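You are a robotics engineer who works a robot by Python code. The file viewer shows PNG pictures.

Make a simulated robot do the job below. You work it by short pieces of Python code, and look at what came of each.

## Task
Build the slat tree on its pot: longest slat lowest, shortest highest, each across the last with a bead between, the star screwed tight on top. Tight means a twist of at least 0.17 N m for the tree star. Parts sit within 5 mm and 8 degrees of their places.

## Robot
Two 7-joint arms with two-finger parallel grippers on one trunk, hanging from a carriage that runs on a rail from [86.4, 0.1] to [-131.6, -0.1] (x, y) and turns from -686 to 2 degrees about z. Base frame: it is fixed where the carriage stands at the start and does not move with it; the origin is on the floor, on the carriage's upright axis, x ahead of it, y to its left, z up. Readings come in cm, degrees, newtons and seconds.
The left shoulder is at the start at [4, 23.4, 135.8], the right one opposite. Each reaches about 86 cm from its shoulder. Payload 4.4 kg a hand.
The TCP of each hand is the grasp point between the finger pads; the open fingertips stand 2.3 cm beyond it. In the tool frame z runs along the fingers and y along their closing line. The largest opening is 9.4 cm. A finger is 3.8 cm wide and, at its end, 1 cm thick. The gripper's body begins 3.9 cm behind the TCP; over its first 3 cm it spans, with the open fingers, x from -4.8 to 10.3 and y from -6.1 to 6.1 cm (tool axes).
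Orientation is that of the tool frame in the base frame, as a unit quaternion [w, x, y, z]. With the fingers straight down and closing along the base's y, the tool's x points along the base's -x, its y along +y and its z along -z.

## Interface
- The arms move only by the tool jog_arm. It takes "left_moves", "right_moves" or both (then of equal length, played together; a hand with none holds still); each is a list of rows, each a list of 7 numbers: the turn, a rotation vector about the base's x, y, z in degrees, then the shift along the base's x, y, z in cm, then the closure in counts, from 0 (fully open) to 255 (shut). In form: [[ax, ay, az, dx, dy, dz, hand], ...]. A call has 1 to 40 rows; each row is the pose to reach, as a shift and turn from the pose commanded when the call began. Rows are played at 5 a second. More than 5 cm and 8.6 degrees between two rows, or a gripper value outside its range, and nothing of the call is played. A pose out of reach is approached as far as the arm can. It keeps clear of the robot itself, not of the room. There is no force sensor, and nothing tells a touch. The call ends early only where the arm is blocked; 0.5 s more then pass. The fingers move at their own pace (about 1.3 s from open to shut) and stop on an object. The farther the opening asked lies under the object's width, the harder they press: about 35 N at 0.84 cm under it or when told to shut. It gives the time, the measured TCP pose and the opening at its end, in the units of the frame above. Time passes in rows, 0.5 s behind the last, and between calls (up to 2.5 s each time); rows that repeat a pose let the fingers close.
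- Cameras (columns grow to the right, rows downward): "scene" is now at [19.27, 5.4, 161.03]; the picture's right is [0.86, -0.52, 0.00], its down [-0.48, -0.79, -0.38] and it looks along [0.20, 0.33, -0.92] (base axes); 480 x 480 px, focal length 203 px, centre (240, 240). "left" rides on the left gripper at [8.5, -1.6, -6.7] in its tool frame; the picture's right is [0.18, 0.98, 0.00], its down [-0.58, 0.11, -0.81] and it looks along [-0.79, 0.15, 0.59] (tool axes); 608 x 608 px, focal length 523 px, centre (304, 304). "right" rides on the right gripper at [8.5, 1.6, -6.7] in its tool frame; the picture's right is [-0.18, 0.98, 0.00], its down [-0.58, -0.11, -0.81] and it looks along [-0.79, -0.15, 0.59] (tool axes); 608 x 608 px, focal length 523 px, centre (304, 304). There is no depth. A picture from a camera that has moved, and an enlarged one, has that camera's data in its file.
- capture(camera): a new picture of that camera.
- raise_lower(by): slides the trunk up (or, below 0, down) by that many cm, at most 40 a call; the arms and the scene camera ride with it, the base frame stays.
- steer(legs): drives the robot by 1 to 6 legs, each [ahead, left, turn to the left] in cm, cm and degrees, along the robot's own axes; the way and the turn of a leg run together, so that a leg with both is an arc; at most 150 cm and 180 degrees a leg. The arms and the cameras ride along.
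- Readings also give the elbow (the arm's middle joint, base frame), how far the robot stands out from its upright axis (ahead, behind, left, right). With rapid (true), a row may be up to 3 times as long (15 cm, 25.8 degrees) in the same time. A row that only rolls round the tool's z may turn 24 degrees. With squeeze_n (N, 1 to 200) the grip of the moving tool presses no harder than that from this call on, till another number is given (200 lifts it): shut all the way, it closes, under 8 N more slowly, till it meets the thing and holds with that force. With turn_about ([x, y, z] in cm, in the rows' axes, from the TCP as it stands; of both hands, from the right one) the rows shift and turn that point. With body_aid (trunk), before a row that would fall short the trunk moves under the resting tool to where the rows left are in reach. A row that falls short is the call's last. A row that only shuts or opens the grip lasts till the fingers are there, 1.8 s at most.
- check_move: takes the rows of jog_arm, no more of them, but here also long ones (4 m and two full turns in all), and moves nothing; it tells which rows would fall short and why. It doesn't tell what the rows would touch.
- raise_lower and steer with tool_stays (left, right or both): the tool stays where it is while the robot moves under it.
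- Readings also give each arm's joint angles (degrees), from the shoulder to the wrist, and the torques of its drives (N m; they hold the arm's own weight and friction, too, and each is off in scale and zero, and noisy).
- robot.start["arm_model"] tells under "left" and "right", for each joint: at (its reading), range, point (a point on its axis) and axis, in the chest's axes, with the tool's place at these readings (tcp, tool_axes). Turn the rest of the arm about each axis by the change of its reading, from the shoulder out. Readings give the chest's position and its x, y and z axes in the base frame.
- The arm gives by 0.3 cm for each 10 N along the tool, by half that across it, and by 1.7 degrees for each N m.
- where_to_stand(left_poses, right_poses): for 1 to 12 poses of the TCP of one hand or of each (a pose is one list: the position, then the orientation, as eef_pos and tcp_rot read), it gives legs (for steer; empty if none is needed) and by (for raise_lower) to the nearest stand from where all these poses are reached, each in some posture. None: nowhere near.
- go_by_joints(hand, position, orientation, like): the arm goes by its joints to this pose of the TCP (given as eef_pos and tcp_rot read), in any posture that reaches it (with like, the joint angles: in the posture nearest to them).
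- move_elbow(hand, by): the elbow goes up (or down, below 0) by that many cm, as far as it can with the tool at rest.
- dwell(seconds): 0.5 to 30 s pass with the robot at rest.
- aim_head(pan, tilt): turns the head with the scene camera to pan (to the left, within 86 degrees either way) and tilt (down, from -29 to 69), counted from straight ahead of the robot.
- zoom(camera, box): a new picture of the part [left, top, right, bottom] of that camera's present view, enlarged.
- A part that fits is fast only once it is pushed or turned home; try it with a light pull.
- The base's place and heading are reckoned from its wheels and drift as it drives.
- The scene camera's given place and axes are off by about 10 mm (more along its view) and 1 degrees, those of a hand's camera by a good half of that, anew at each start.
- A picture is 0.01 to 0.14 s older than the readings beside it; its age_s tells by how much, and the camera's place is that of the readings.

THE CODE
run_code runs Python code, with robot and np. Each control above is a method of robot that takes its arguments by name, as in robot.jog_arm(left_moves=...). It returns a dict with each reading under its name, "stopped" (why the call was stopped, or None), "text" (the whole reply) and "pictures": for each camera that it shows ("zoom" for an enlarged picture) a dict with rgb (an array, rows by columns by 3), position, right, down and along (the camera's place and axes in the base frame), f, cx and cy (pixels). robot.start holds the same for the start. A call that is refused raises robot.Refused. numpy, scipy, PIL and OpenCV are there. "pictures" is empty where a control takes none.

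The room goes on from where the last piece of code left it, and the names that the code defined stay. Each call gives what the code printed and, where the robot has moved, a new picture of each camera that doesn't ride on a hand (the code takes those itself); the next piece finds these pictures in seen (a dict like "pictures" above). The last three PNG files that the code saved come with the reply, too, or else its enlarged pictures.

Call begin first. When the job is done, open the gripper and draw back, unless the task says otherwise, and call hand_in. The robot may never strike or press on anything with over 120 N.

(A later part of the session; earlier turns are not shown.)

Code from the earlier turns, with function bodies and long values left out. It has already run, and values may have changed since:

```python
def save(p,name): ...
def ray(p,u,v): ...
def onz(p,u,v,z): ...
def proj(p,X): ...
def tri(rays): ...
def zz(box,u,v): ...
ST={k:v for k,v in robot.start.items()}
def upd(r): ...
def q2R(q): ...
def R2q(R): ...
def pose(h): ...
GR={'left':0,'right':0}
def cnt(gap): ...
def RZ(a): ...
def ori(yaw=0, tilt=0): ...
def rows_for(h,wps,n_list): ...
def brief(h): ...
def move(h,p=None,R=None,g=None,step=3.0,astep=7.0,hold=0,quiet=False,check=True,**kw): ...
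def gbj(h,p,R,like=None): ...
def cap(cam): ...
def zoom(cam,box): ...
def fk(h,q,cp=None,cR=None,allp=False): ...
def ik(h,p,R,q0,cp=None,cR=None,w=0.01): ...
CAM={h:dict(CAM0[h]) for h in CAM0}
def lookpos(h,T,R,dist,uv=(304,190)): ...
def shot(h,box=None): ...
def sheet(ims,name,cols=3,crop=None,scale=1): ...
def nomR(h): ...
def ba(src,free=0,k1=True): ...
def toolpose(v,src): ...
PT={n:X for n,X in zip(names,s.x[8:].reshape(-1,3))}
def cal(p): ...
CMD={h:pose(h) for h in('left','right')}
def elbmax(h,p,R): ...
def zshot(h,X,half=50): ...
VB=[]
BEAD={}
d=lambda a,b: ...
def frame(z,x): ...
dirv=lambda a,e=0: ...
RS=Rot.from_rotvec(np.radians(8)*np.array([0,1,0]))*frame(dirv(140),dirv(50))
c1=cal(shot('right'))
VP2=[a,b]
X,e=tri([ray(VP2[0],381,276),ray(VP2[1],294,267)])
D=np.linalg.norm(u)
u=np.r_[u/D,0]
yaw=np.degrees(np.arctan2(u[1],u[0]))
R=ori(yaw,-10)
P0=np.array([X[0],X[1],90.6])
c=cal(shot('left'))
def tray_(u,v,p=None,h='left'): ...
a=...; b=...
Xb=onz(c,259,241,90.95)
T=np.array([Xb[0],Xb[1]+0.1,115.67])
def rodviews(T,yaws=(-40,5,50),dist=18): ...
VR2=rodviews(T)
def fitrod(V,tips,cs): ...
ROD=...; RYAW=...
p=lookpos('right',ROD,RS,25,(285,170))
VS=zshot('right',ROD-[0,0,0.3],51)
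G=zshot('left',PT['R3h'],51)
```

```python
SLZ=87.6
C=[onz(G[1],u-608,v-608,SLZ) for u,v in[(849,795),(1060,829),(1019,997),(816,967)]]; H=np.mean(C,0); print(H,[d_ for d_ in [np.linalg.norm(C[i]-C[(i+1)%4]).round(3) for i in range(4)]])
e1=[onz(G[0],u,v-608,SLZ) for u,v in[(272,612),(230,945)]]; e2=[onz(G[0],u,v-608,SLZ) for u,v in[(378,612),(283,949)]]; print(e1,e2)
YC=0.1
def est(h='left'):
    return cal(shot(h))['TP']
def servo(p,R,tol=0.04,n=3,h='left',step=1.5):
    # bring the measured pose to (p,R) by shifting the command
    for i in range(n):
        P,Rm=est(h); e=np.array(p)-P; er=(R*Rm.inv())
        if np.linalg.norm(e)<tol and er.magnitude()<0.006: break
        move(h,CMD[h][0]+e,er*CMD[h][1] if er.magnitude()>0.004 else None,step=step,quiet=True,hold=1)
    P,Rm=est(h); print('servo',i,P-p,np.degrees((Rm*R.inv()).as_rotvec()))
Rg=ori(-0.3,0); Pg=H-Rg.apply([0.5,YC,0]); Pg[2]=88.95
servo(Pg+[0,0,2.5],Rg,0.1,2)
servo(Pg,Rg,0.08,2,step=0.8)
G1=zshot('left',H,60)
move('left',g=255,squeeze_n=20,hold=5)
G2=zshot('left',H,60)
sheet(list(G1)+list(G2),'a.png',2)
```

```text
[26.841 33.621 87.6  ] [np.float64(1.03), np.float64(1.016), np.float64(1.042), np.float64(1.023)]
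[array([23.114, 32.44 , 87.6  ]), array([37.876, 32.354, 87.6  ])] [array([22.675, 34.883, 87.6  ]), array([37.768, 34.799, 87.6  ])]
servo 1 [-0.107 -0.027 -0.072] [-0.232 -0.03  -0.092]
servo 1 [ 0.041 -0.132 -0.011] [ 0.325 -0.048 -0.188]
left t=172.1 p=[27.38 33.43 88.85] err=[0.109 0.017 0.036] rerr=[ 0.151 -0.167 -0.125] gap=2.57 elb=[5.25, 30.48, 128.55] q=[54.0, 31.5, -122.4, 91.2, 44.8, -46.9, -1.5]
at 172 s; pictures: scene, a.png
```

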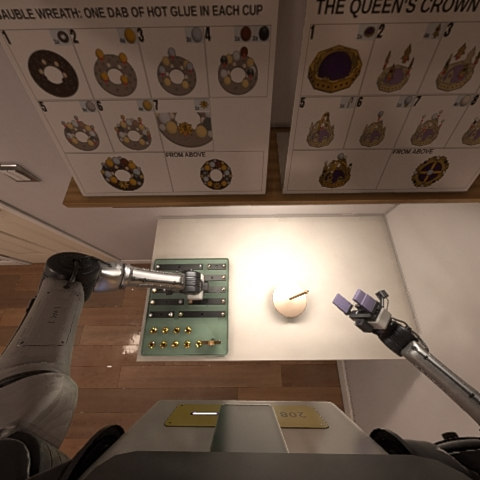

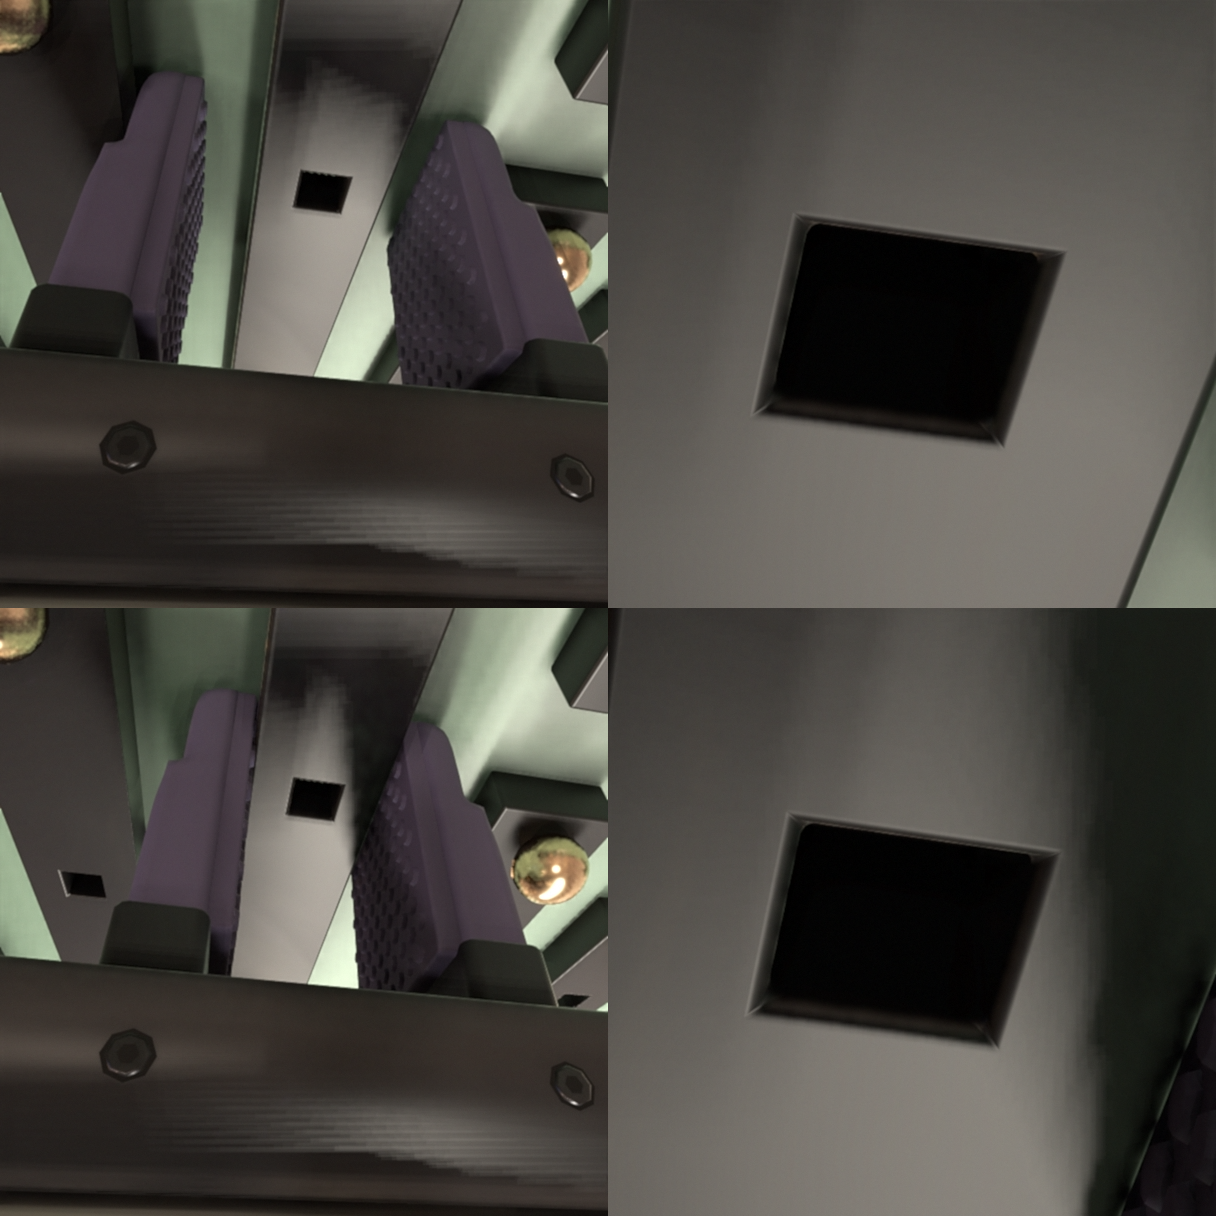

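```python
def intool(p,pts,ztop):
    out=[]
    for u,v in pts:
        o,d=tray_(u,v,p); out.append(o+d*(ztop-o[2])/d[2])
    return np.array(out)
zt=G2[1]['TP'][0][2]-SLZ; C=intool(G2[1],[(179,205),(453,245),(392,441),(137,406)],zt); print(zt,C.mean(0),[np.linalg.norm(C[i]-C[(i+1)%4]).round(3) for i in range(4)])
move('left',CMD['left'][0]+[0,0,3],step=0.75)
move('left',CMD['left'][0]+[3,-3,11])
HB=[256,131,376,251]
G3=cal(shot('left',HB)); 
print(tri([ray(VS[0],252,358),ray(c1,250,338)]))
for x in(28,32,36): o,d=ray(VS[0],252,358); print(o+d*(x-o[0])/d[0])
sheet([shot('left'),G3],'a.png',2)
```

```text
1.3318823266811677 [0.382 0.076 1.332] [np.float64(1.041), np.float64(1.027), np.float64(1.046), np.float64(1.023)]
left t=173.4 p=[27.45 33.4  91.97] err=[ 0.179 -0.013  0.156] rerr=[ 0.151 -0.167 -0.125] gap=2.57 elb=[3.54, 31.09, 130.18] q=[56.7, 33.9, -121.8, 97.3, 45.0, -50.4, -0.7]
left t=174.5 p=[ 30.35  30.33 102.87] err=[ 0.079 -0.083  0.056] rerr=[ 0.151 -0.167 -0.125] gap=2.57 elb=[1.68, 32.1, 134.96] q=[64.3, 37.7, -119.9, 119.3, 45.5, -64.9, 8.2]
(array([ 32.375,   8.568, 133.271]), [0.519, 0.519])
[ 28.      7.063 134.593]
[ 32.      8.474 132.869]
[ 36.      9.884 131.145]
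at 175 s; pictures: scene, a.png
```

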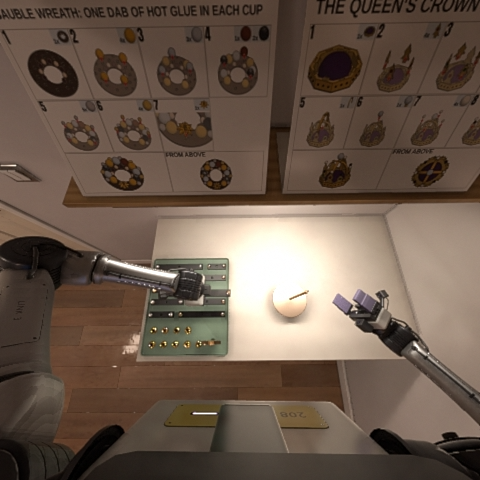

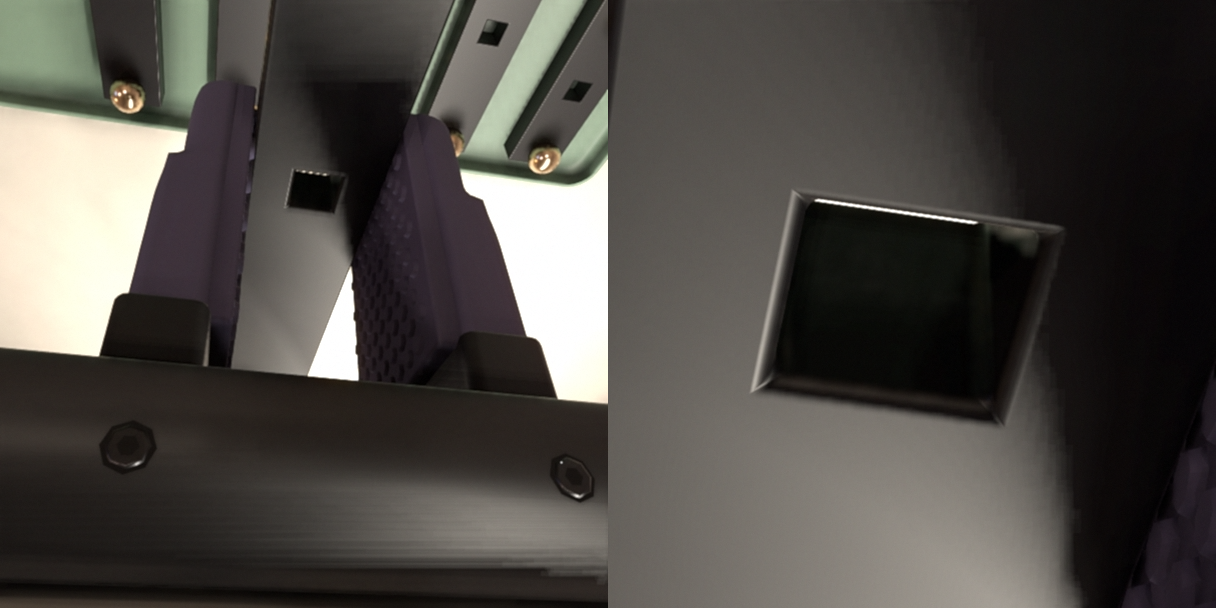

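```python
HT=intool(G3,[(183,189),(457,227),(396,425),(141,392)],zt).mean(0); print(HT)
def path(h,wps,step=3.5,astep=7.5,g=None):
    pp,RR=CMD[h]; W=[];N=[]; g=GR[h] if g is None else g
    for p,R in wps:
        p=np.array(p,float); N.append(int(max(1,np.ceil(np.linalg.norm(p-pp)/step),np.ceil(np.degrees((R*RR.inv()).magnitude())/astep)))); W.append((p,R,g)); pp,RR=p,R
    rows=rows_for(h,W,N); rows.append(rows[-1]); assert len(rows)<=40,len(rows)
    t=robot.check_move(**{h+'_moves':rows})['text']
    if 'every row is in reach' not in t: raise RuntimeError('check: '+t)
    r=upd(robot.jog_arm(**{h+'_moves':rows})); CMD[h]=(pp,RR); GR[h]=g
    if r['stopped']: print('STOPPED',r['stopped'],brief(h)); CMD[h]=pose(h); raise RuntimeError('stopped')
    print(brief(h))
TH=1.1
Ri=ori(RYAW,0)
path('left',[([48,17,104],ori(0)),([59,18,110],ori(0)),([60,19,120.5],ori(0))])
Pi=ROD+[0,0,TH+0.4]-Ri.apply(HT)
path('left',[(Pi+[0,0,2],Ri)])
servo(Pi,Ri,0.06,2,step=0.8)
RB=[246,118,348,220]
def views(name='a.png'):
    l=cal(shot('left',HB)); r=cal(shot('right',RB)); sheet([l,r],name,2); return l,r
l,r=views(); sheet([shot('left'),shot('right')],'b.png',2,(0,0,608,450))
```

```text
[0.385 0.071 1.332]
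left t=178.2 p=[ 60.13  19.07 120.55] err=[0.13 0.07 0.05] rerr=[0. 0. 0.] gap=2.57 elb=[32.59, 36.17, 133.05] q=[62.6, -10.7, -97.9, 115.5, 64.6, -99.3, 36.9]
left t=180.3 p=[ 64.81  29.28 120.35] err=[-0.049  0.014 -0.114] rerr=[0.    0.    0.196] gap=2.57 elb=[33.16, 36.03, 133.19] q=[62.5, -11.6, -89.9, 96.7, 63.8, -98.3, 67.9]
servo 1 [ 0.023 -0.089 -0.074] [-0.019  0.025 -0.174]
at 182 s; pictures: scene, a.png, b.png
```

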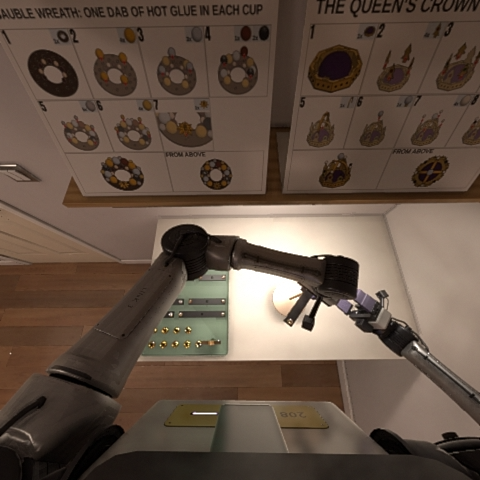

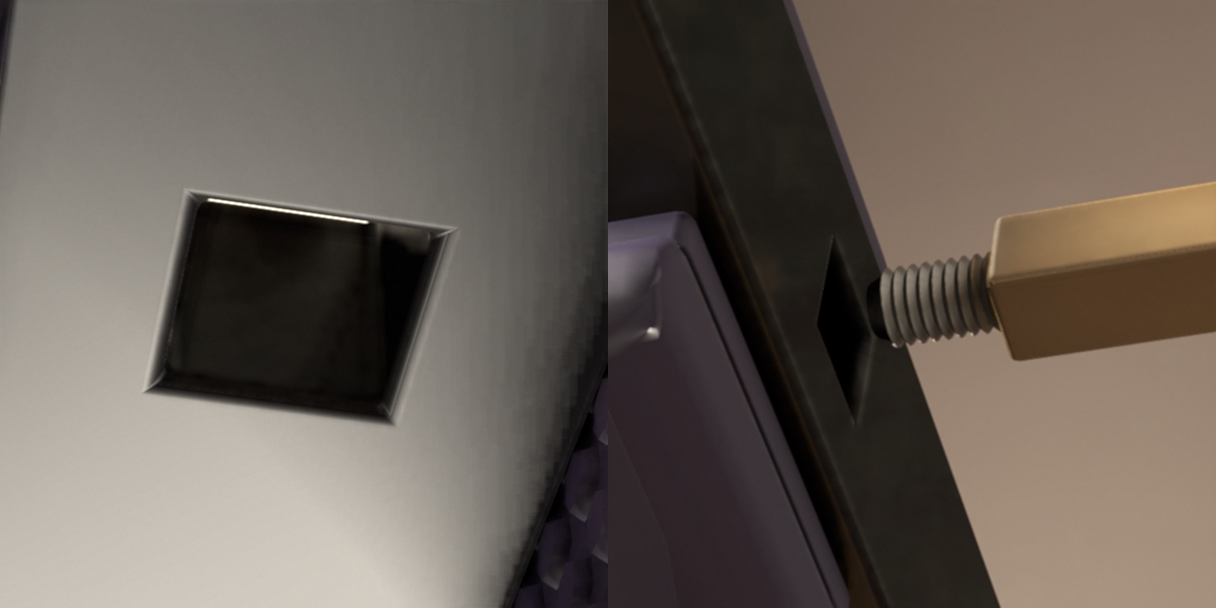

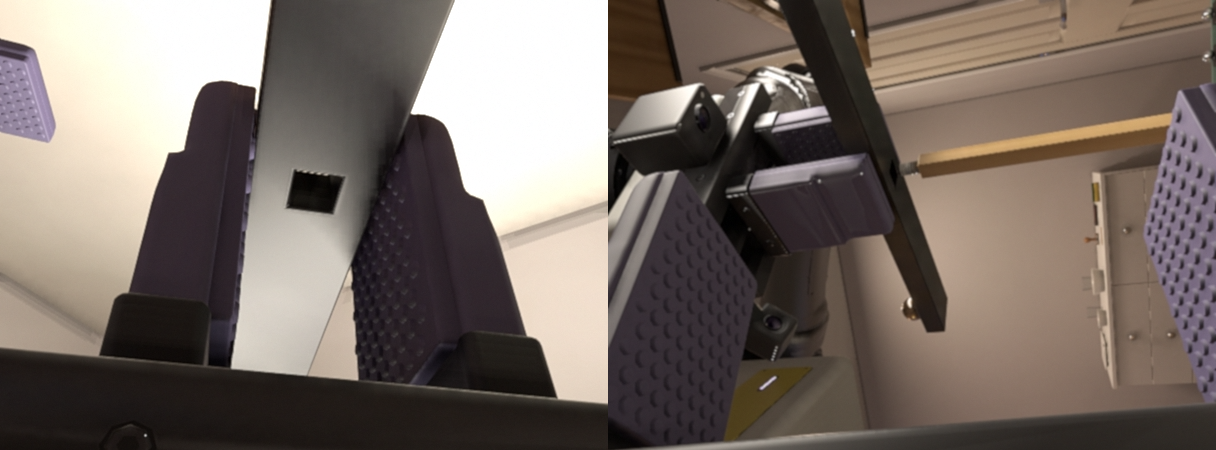

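```python
def side(r,tip,pt,x=None):
    # offset of a point seen by the right camera from the stud's tip, taken in the plane x = rod x (+x)
    o,d0=ray(r,*tip); _,d1=ray(r,*pt)
    A=o+d0*(ROD[0]-o[0])/d0[0]; B=o+d1*(ROD[0]+(x or 0)-o[0])/d1[0]; return B-A
print(side(r,(268,309),(237.5,329)), side(r,(268,309),(396,289)))
print('predicted bottom', l['TP'][0]+l['TP'][1].apply(HT+[0,0,TH])-ROD)
def nudge(dx,dy,dz,step=0.3,dyaw=0,quiet=True,hold=1):
    return move('left',CMD['left'][0]+[dx,dy,dz],RZ(dyaw)*CMD['left'][1],step=step,hold=hold,quiet=quiet)
nudge(0,0.11,0); nudge(0,0,-0.95)
l,r=views(); print('predicted top', l['TP'][0]+l['TP'][1].apply(HT)-ROD)
```

```text
[ 0.    -0.114  0.267] [ 0.     0.003 -1.032]
predicted bottom [ 0.021 -0.089  0.327]
predicted top [0.08 0.11 0.6 ]
at 183 s; pictures: scene, a.png
```

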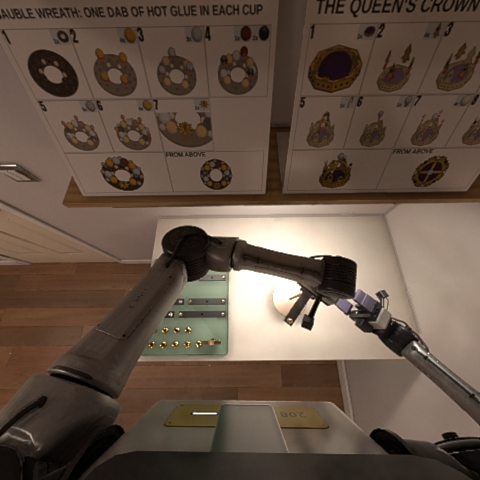

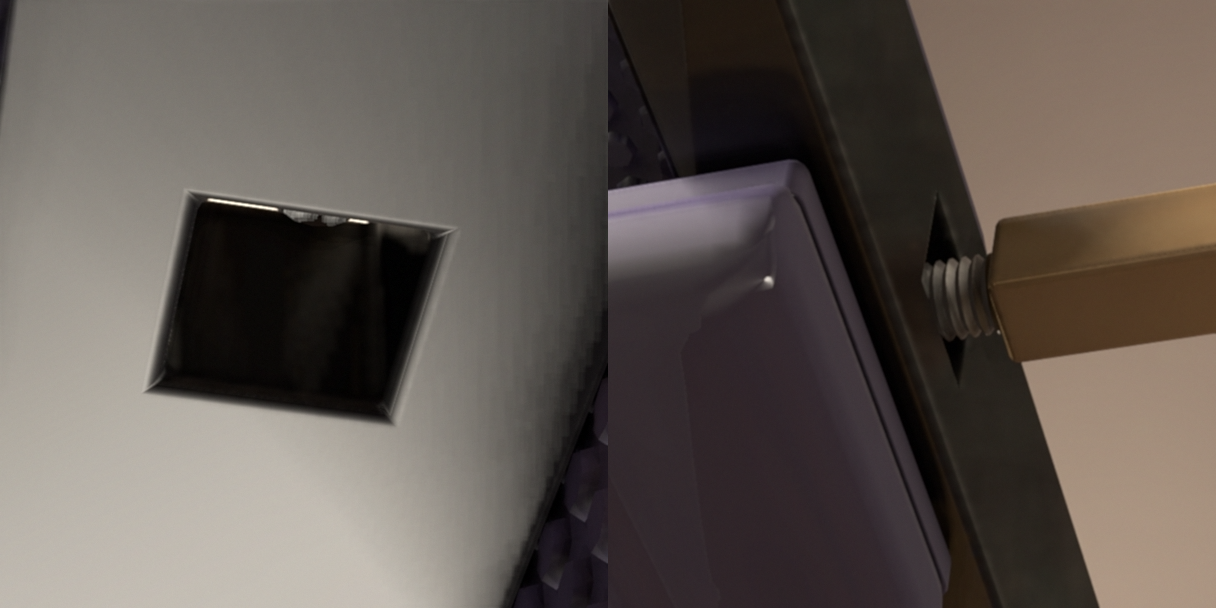

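```python
print(side(r,(268,309),(340,289)))
nudge(-0.06,-0.07,-0.35)
l,r=views(); print('predicted top', l['TP'][0]+l['TP'][1].apply(HT)-ROD, 'stud px',proj(l,ROD))
```

```text
[ 0.     0.067 -0.593]
predicted top [ 0.073 -0.02   0.226] stud px [312.507 269.665]
at 184 s; pictures: scene, a.png
```

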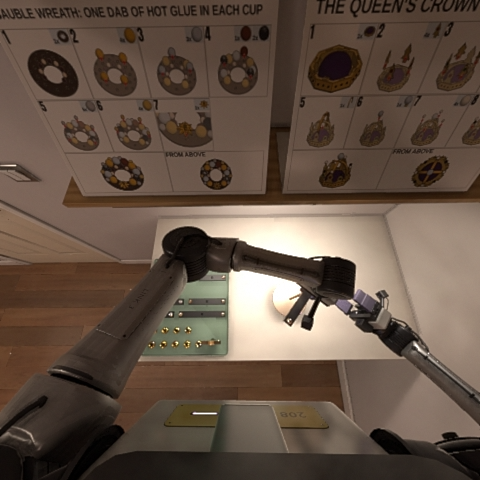

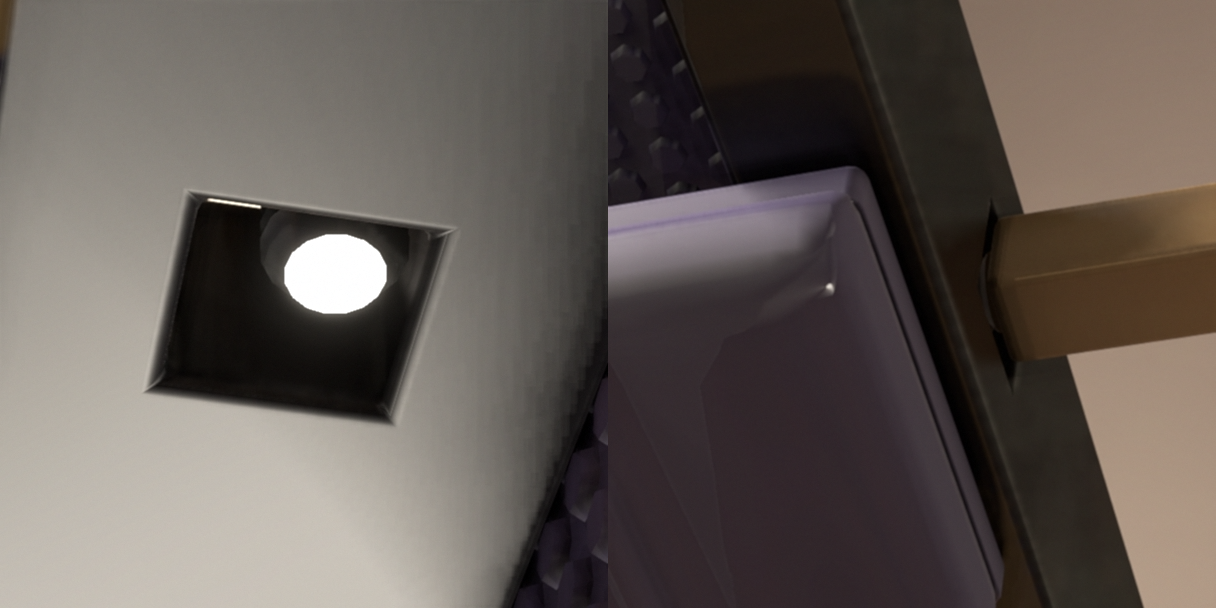

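```python
def solve(l,r,stud_l,hole_r,tip_r=(268,309),TH=1.1,HT_=None,verbose=True):
    HT_=HT if HT_ is None else HT_
    P,R=l['TP']; o,d=tray_(*stud_l,l)
    # d3 = hole bottom - stud tip ; left: stud = hole bottom - d3 lies on the ray
    hb=HT_+[0,0,TH]; r1=(R.apply(hb-o),-R.apply(d))
    o2,d0=ray(r,*tip_r); _,d1=ray(r,*hole_r); A=o2+d0*(ROD[0]-o2[0])/d0[0]
    X,e=tri([r1,(o2-A,d1)])
    if verbose: print('TH',TH,'offset',X,e)
    return X
for th in(1.0,1.1,1.2,1.3): solve(l,r,(336,274),(395,295),TH=th)
```

```text
TH 1.0 offset [ 0.205  0.011 -1.016] [0.074, 0.074]
TH 1.1 offset [ 0.187 -0.012 -1.034] [0.042, 0.042]
TH 1.2 offset [ 0.169 -0.036 -1.052] [0.01, 0.01]
TH 1.3 offset [ 0.15 -0.06 -1.07] [0.023, 0.023]
at 184 s; pictures: none, as the robot has not moved
```

```python
TH=1.2
nudge(-0.16,0.035,0.08)
l,r=views(); print('predicted top', l['TP'][0]+l['TP'][1].apply(HT)-ROD, 'stud px',proj(l,ROD))
```

```text
predicted top [-0.084  0.062  0.341] stud px [267.399 250.905]
at 185 s; pictures: scene, a.png
```

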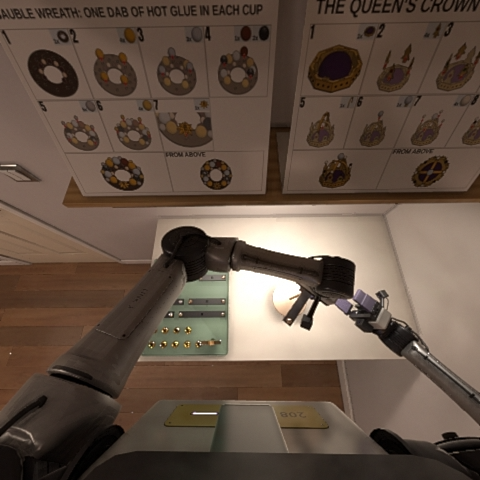

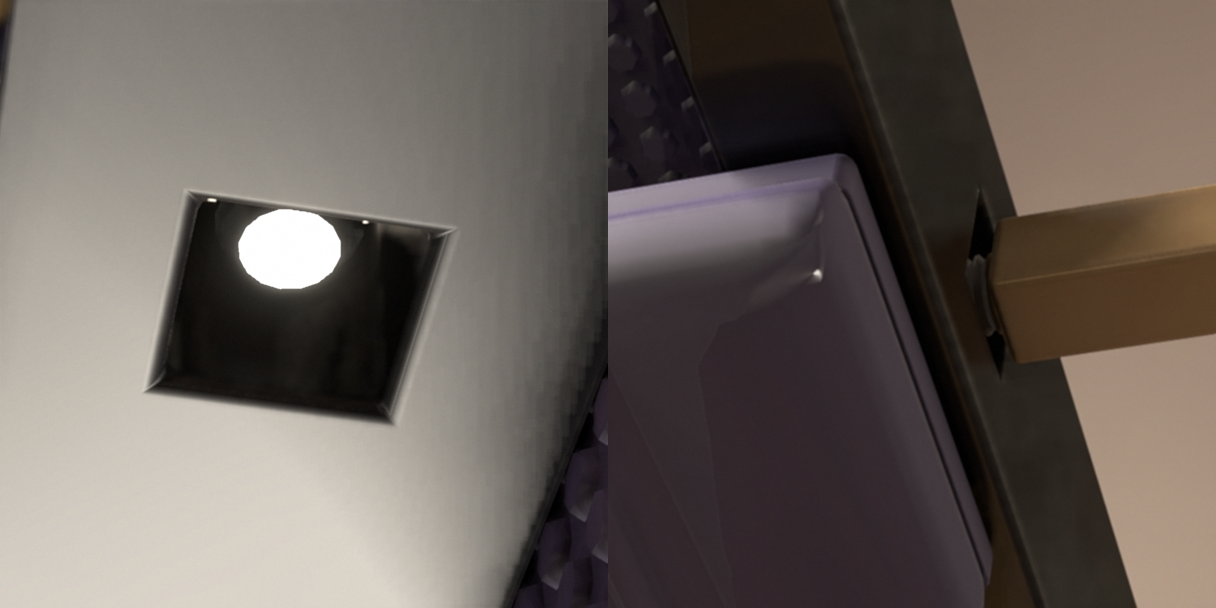

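```python
X=solve(l,r,(290,249),(383,283),(269,311),TH=1.2)
nudge(-X[0]*0.8,-X[1]*0.8,0); nudge(0,0,-0.5,step=0.12)
l,r=views(); print('predicted top', l['TP'][0]+l['TP'][1].apply(HT)-ROD, 'stud px',proj(l,ROD), ST['left_joint torques'])
```

```text
TH 1.2 offset [ 0.028  0.08  -0.936] [0.003, 0.003]
predicted top [-0.104 -0.035 -0.219] stud px [275.086 367.057] [10.06, -4.96, 12.16, 3.16, 0.09, 0.07, -0.09]
at 187 s; pictures: scene, a.png
```

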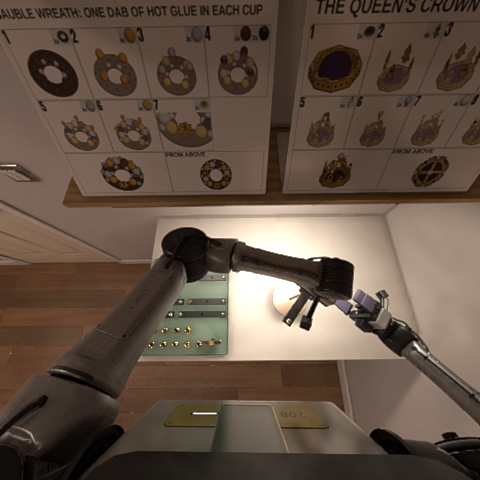

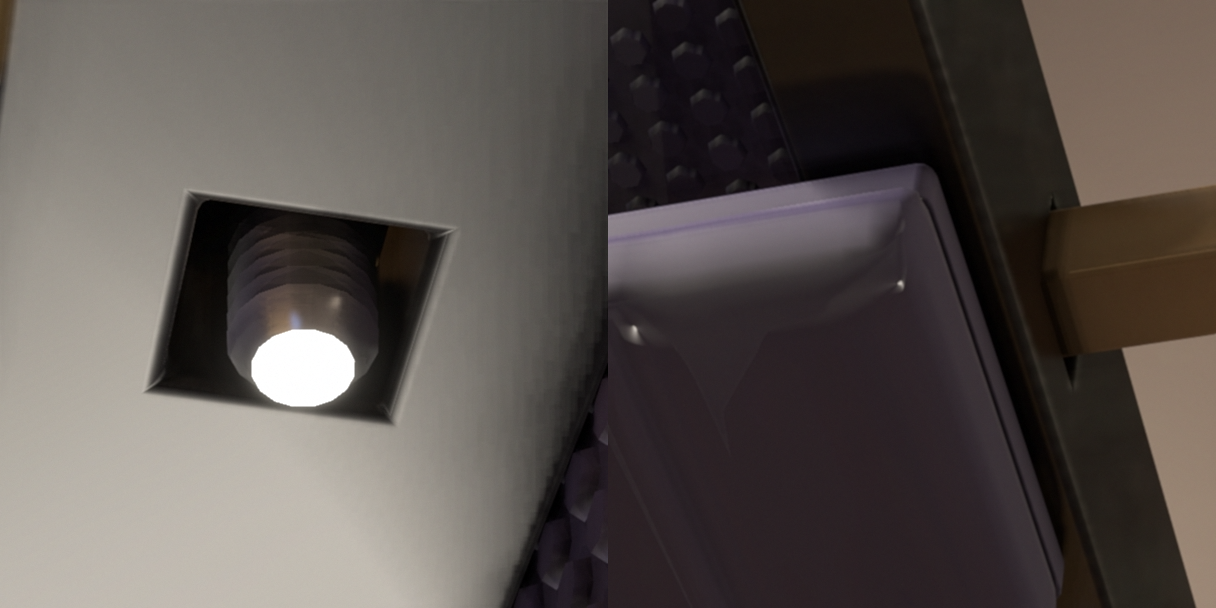

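```python
nudge(0,0.02,-2.0,step=0.3); a=shot('left'); b=shot('right')
nudge(0,0,-2.2,step=0.3); c=shot('left'); d=shot('right')
print(est()[0]+est()[1].apply(HT)-ROD, ST['left_joint torques'])
sheet([a,b,c,d],'a.png',2,(0,0,608,420))
```

```text
[-0.151  0.002 -4.387] [10.61, -4.18, 10.55, 4.37, 0.25, -0.26, -0.01]
at 190 s; pictures: scene, a.png
```

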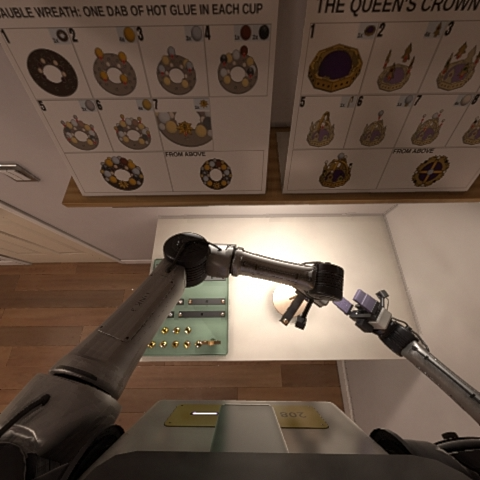

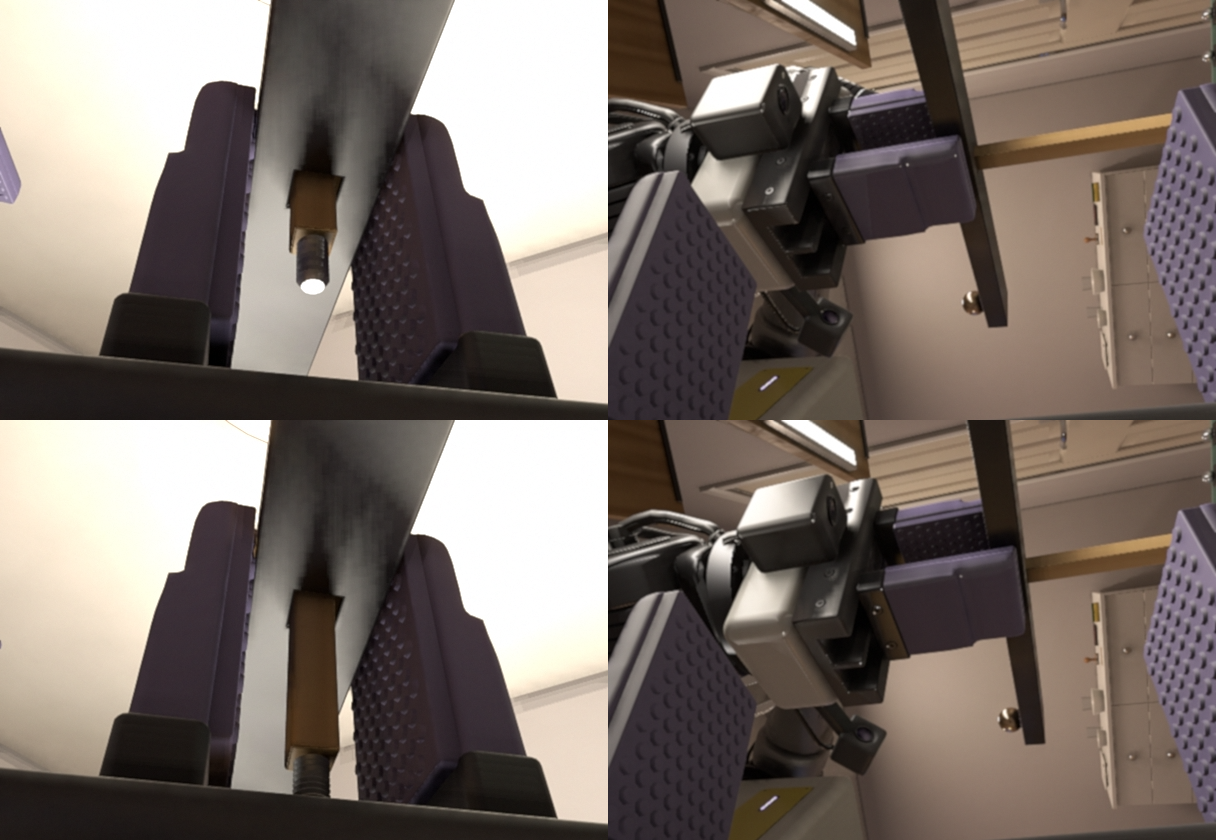

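```python
move('left',g=cnt(4.4),hold=4)
nudge(0,0,7.5,step=1.5)
a=shot('left'); b=shot('right',RB)
path('left',[([60,19,120.5],ori(10)),([58,18,110],ori(0)),([48,20,105],ori(0))])
c=cal(shot('left')); s=zoom('scene',[240,250,340,350])
sheet([a,b,c,s],'a.png',2)
```

```text
left t=191.9 p=[ 64.66  29.18 112.5 ] err=[0.048 0.061 0.012] rerr=[-0.016 -0.071  0.222] gap=4.33 elb=[32.57, 34.7, 129.81] q=[57.6, -10.6, -96.5, 91.0, 58.2, -90.6, 64.9]
left t=196.6 p=[ 47.99  19.8  104.91] err=[-0.01 -0.2  -0.09] rerr=[ 0.    -0.115 -0.115] gap=4.33 elb=[20.48, 35.92, 129.06] q=[58.8, 7.2, -119.2, 118.0, 46.4, -79.8, 34.1]
at 197 s; pictures: scene, a.png
```

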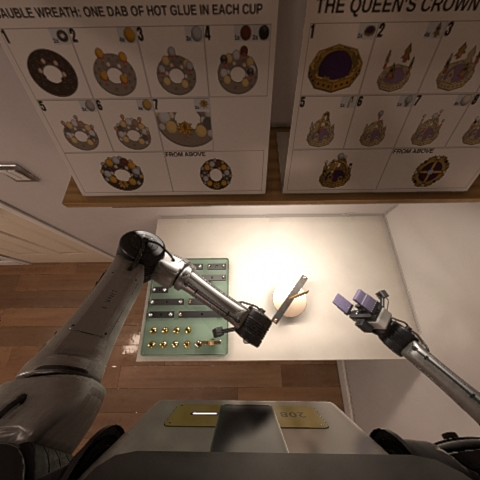

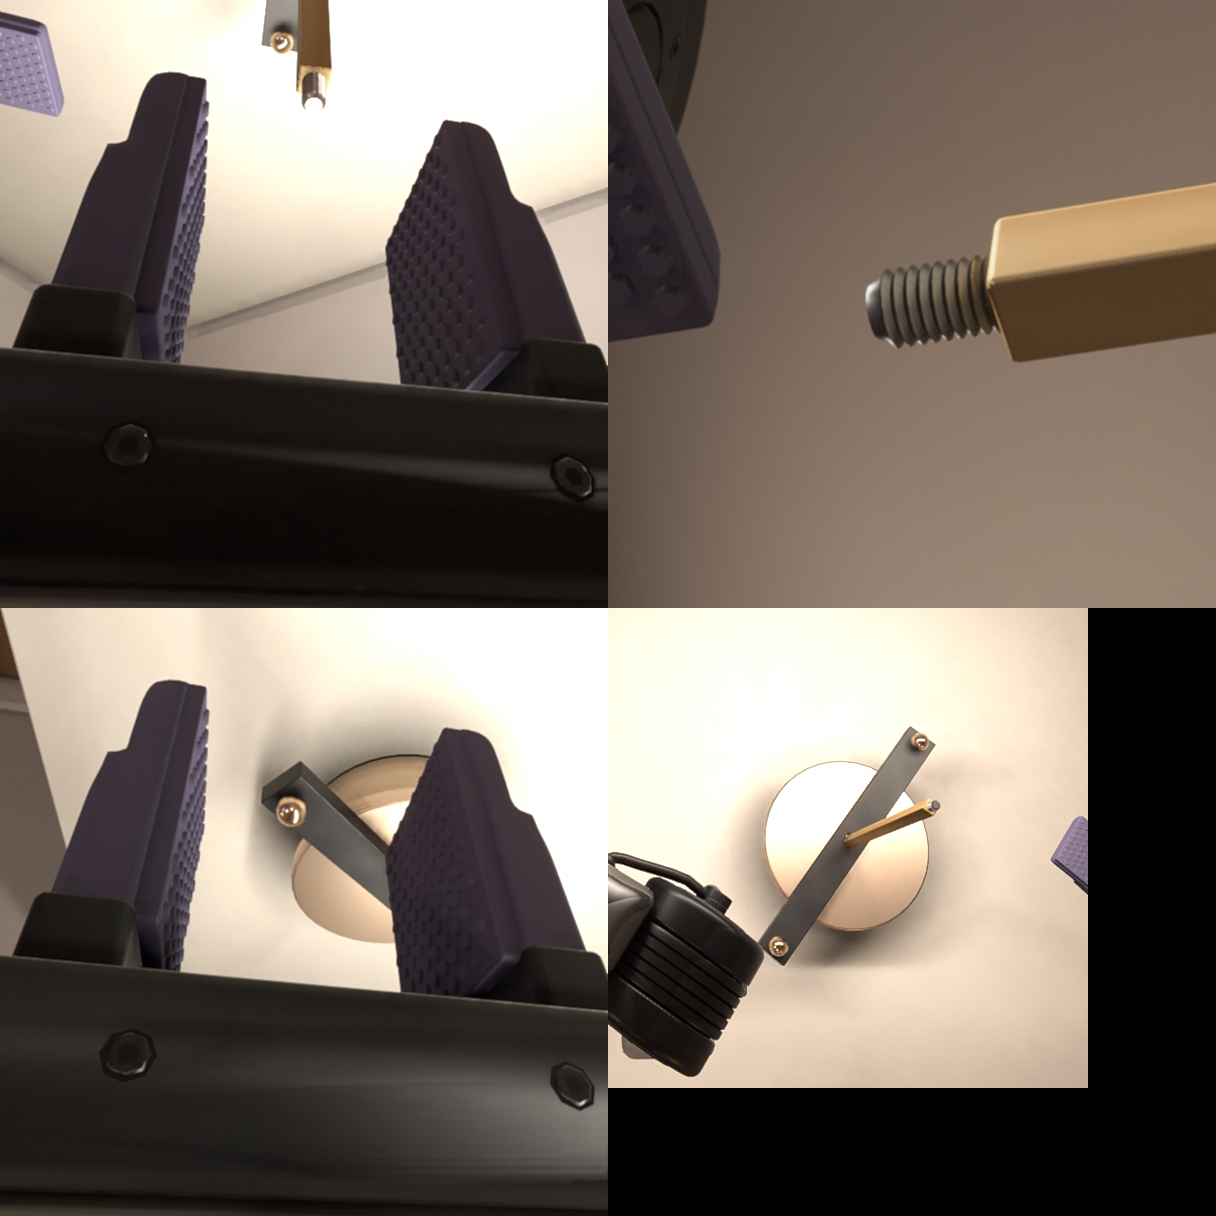

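```python
a_=onz(s,312,133,92.9); b_=onz(s,171,337,92.9); print('slat yaw',np.degrees(np.arctan2(*(a_-b_)[1::-1])))
print('rim',onz(VB[3],178,200,86.9),onz(VB[3],190,200,86.4))
B=BEAD['B4']; Rg=ori(0); Pg=B-Rg.apply([0.4,YC,0]); Pg[2]=88.87
path('left',[([34,21,103],Rg),(Pg+[0,0,8],Rg)],g=cnt(3.9))
servo(Pg+[0,0,2.5],Rg,0.1,2)
a=cal(shot('left'))
servo(Pg,Rg,0.08,1,step=0.8)
BB=[216,80,416,280]
G1=cal(shot('left',BB)); print(proj(G1,B))
sheet([a,G1],'a.png',2)
```

```text
slat yaw 50.1467927393635
rim [19.822  8.885 86.9  ] [19.91   9.427 86.4  ]
left t=199.1 p=[23.86 17.44 96.96] err=[-0.017  0.01   0.09 ] rerr=[-0.115  0.    -0.115] gap=3.85 elb=[-3.64, 23.39, 129.73] q=[46.9, 47.4, -123.9, 123.3, 21.2, -64.2, 14.8]
servo 1 [-0.082  0.052  0.066] [ 0.078  0.004 -0.048]
servo 0 [ 0.028 -0.053 -0.038] [ 0.037 -0.019  0.005]
[310.717 288.456]
at 202 s; pictures: scene, a.png
```

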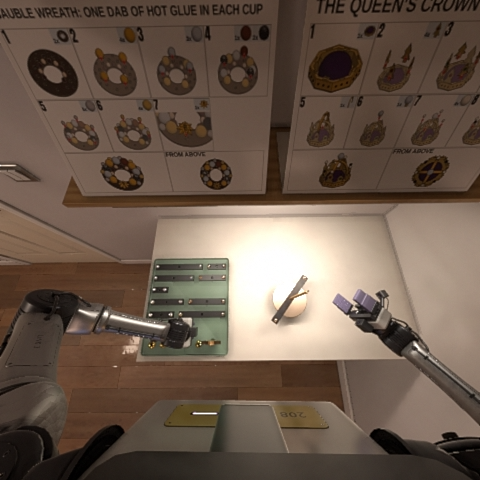

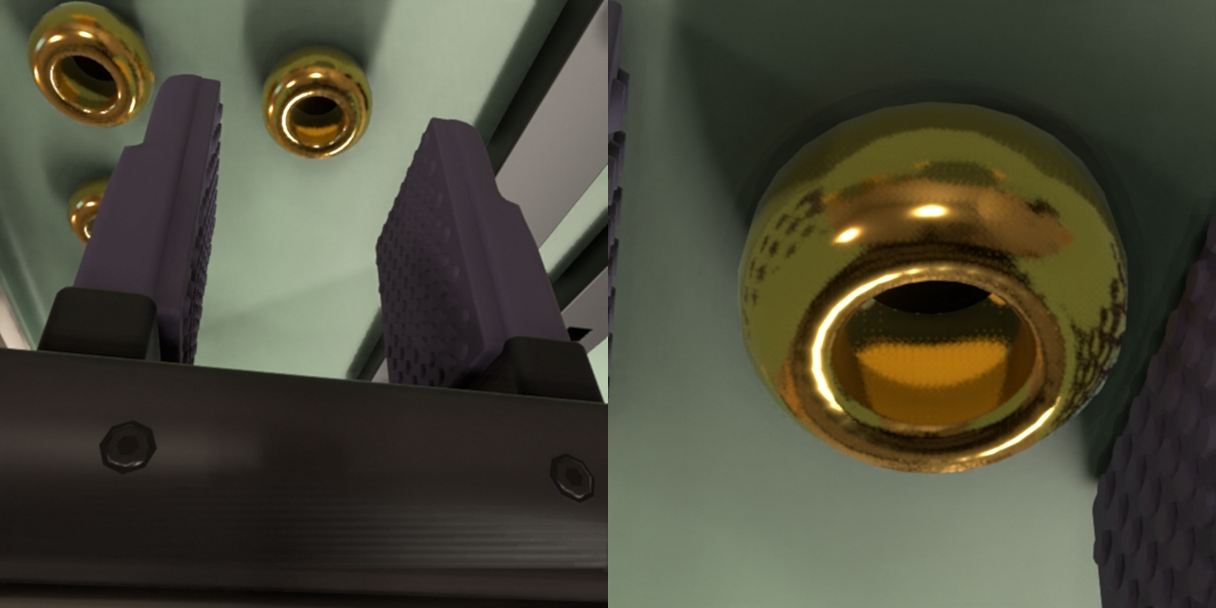

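```python
nudge(0,0.08,0)
move('left',g=255,squeeze_n=15,hold=5)
G2=cal(shot('left',BB)); zb=G2['TP'][0][2]-87.08; print(zb)
move('left',CMD['left'][0]+[0,0,3],step=1,quiet=True)
path('left',[(CMD['left'][0]+[0,1,12],ori(0)),([48,18,106],ori(0)),([59,18,112],ori(0)),([60,19,120.5],ori(0))])
RODL=ROD-[0.10,0,-0.08]
BT=np.array([0.42,YC-0.03,zb])
Pi=RODL+[0,0,0.7+0.4]-Ri.apply(BT)
path('left',[(Pi+[0,0,2],Ri)])
servo(Pi,Ri,0.06,2,step=0.8)
l=cal(shot('left',BB)); r=cal(shot('right',RB)); sheet([G2,l,r],'a.png',2)
```

```text
left t=204.9 p=[23.92 17.36 88.82] err=[0.157 0.005 0.023] rerr=[ 0.     0.    -0.115] gap=2.39 elb=[-0.7, 22.36, 125.95] q=[40.1, 41.7, -122.5, 107.4, 19.1, -55.4, 14.3]
1.7455764219207168
left t=210.1 p=[ 60.07  18.97 120.46] err=[ 0.07 -0.03 -0.04] rerr=[-0.115  0.     0.   ] gap=2.39 elb=[32.62, 35.93, 131.86] q=[61.3, -10.5, -97.1, 115.6, 63.7, -100.7, 36.2]
left t=211.9 p=[ 64.87  29.33 120.62] err=[0.089 0.036 0.063] rerr=[-0.104 -0.049  0.092] gap=2.39 elb=[33.13, 36.05, 132.56] q=[61.5, -11.6, -88.7, 96.7, 62.9, -99.7, 67.1]
servo 1 [-0.032  0.008 -0.095] [-0.097  0.02  -0.013]
at 213 s; pictures: scene, a.png
```

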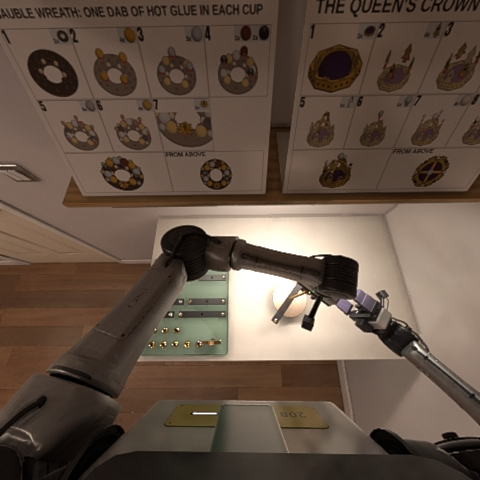

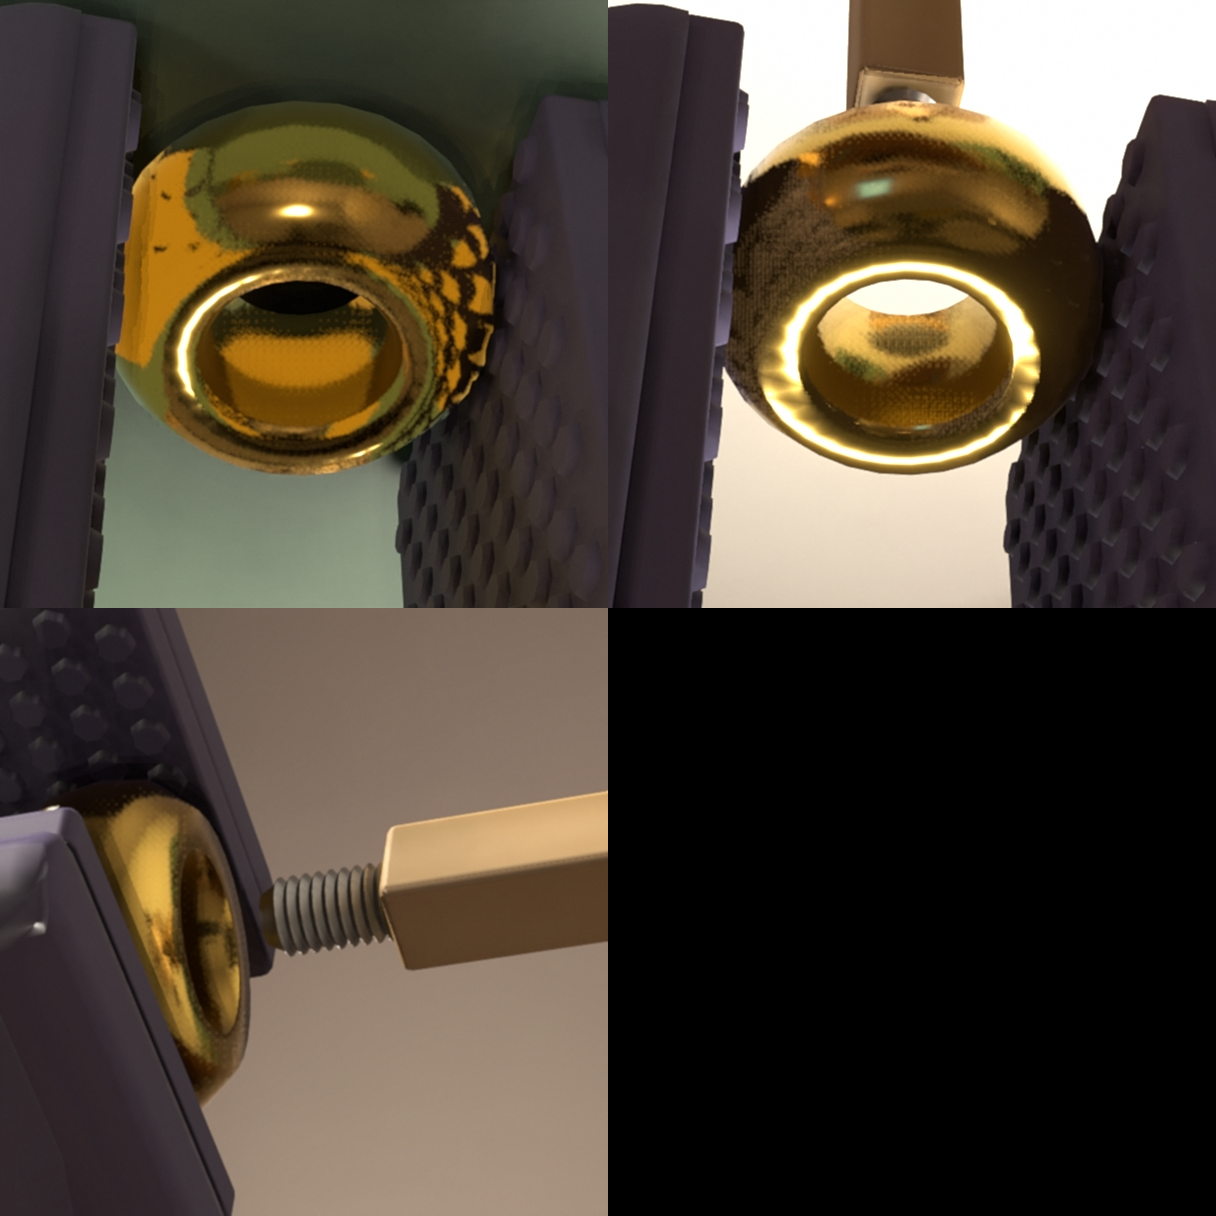

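```python
BT=intool(l,[(303,288)],zb)[0]; print(BT, intool(l,[(299,357)],zb-0.68))
print('FK',l['TP'][0]+l['TP'][1].apply(BT+[0,0,0.68])-RODL)
print('side',side(r,(268,309),(211,334)))
# the front top edge of the rod's shoulder, as the left camera sees it
u=dirv(RYAW); E=RODL+[0,0,-1.03]-u*0.385; print('edge px',proj(l,E))
X=solve(l,r,(305.5,73),(211,334),TH=0,HT_=BT+[0,0,0.68]+l['TP'][1].inv().apply(E-RODL))
```

```text
[0.489 0.087 1.746] [[0.502 0.053 1.066]]
FK [-0.09  -0.038  0.325]
side [ 0.    -0.122  0.488]
edge px [302.501  67.346]
TH 0 offset [-0.134 -0.15   0.507] [0.037, 0.037]
at 213 s; pictures: none, as the robot has not moved
```

```python
nudge(0.10,0.10,0); nudge(0,0,-1.3)
l=cal(shot('left',BB)); r=cal(shot('right',RB)); sheet([l,r],'a.png',2)
print('FK',l['TP'][0]+l['TP'][1].apply(BT+[0,0,0.6])-RODL)
```

```text
FK [ 0.084  0.087 -0.697]
at 215 s; pictures: scene, a.png
```

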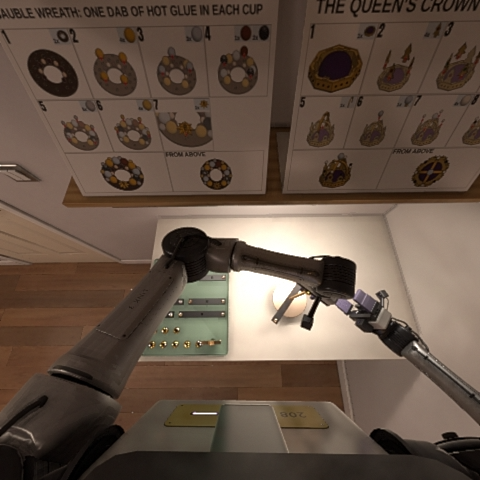

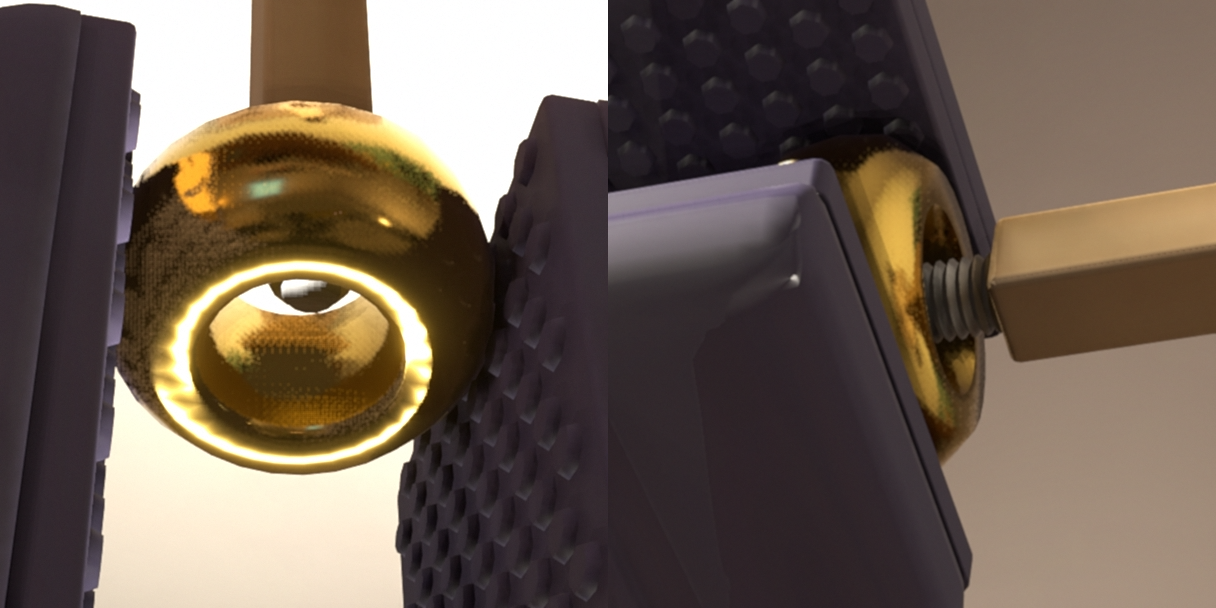

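```python
X=solve(l,r,(314,288),(340,300),TH=0.56,HT_=BT)
nudge(-X[0]*0.9,-X[1]*0.9,0); nudge(0,0,-1.1,step=0.15)
l=cal(shot('left',BB)); r=cal(shot('right',RB)); sheet([l,r],'a.png',2)
print('FK',l['TP'][0]+l['TP'][1].apply(BT+[0,0,0.56])-RODL)
```

```text
TH 0.56 offset [ 0.076 -0.013 -0.599] [0.005, 0.005]
FK [ 0.008  0.022 -1.819]
at 218 s; pictures: scene, a.png
```

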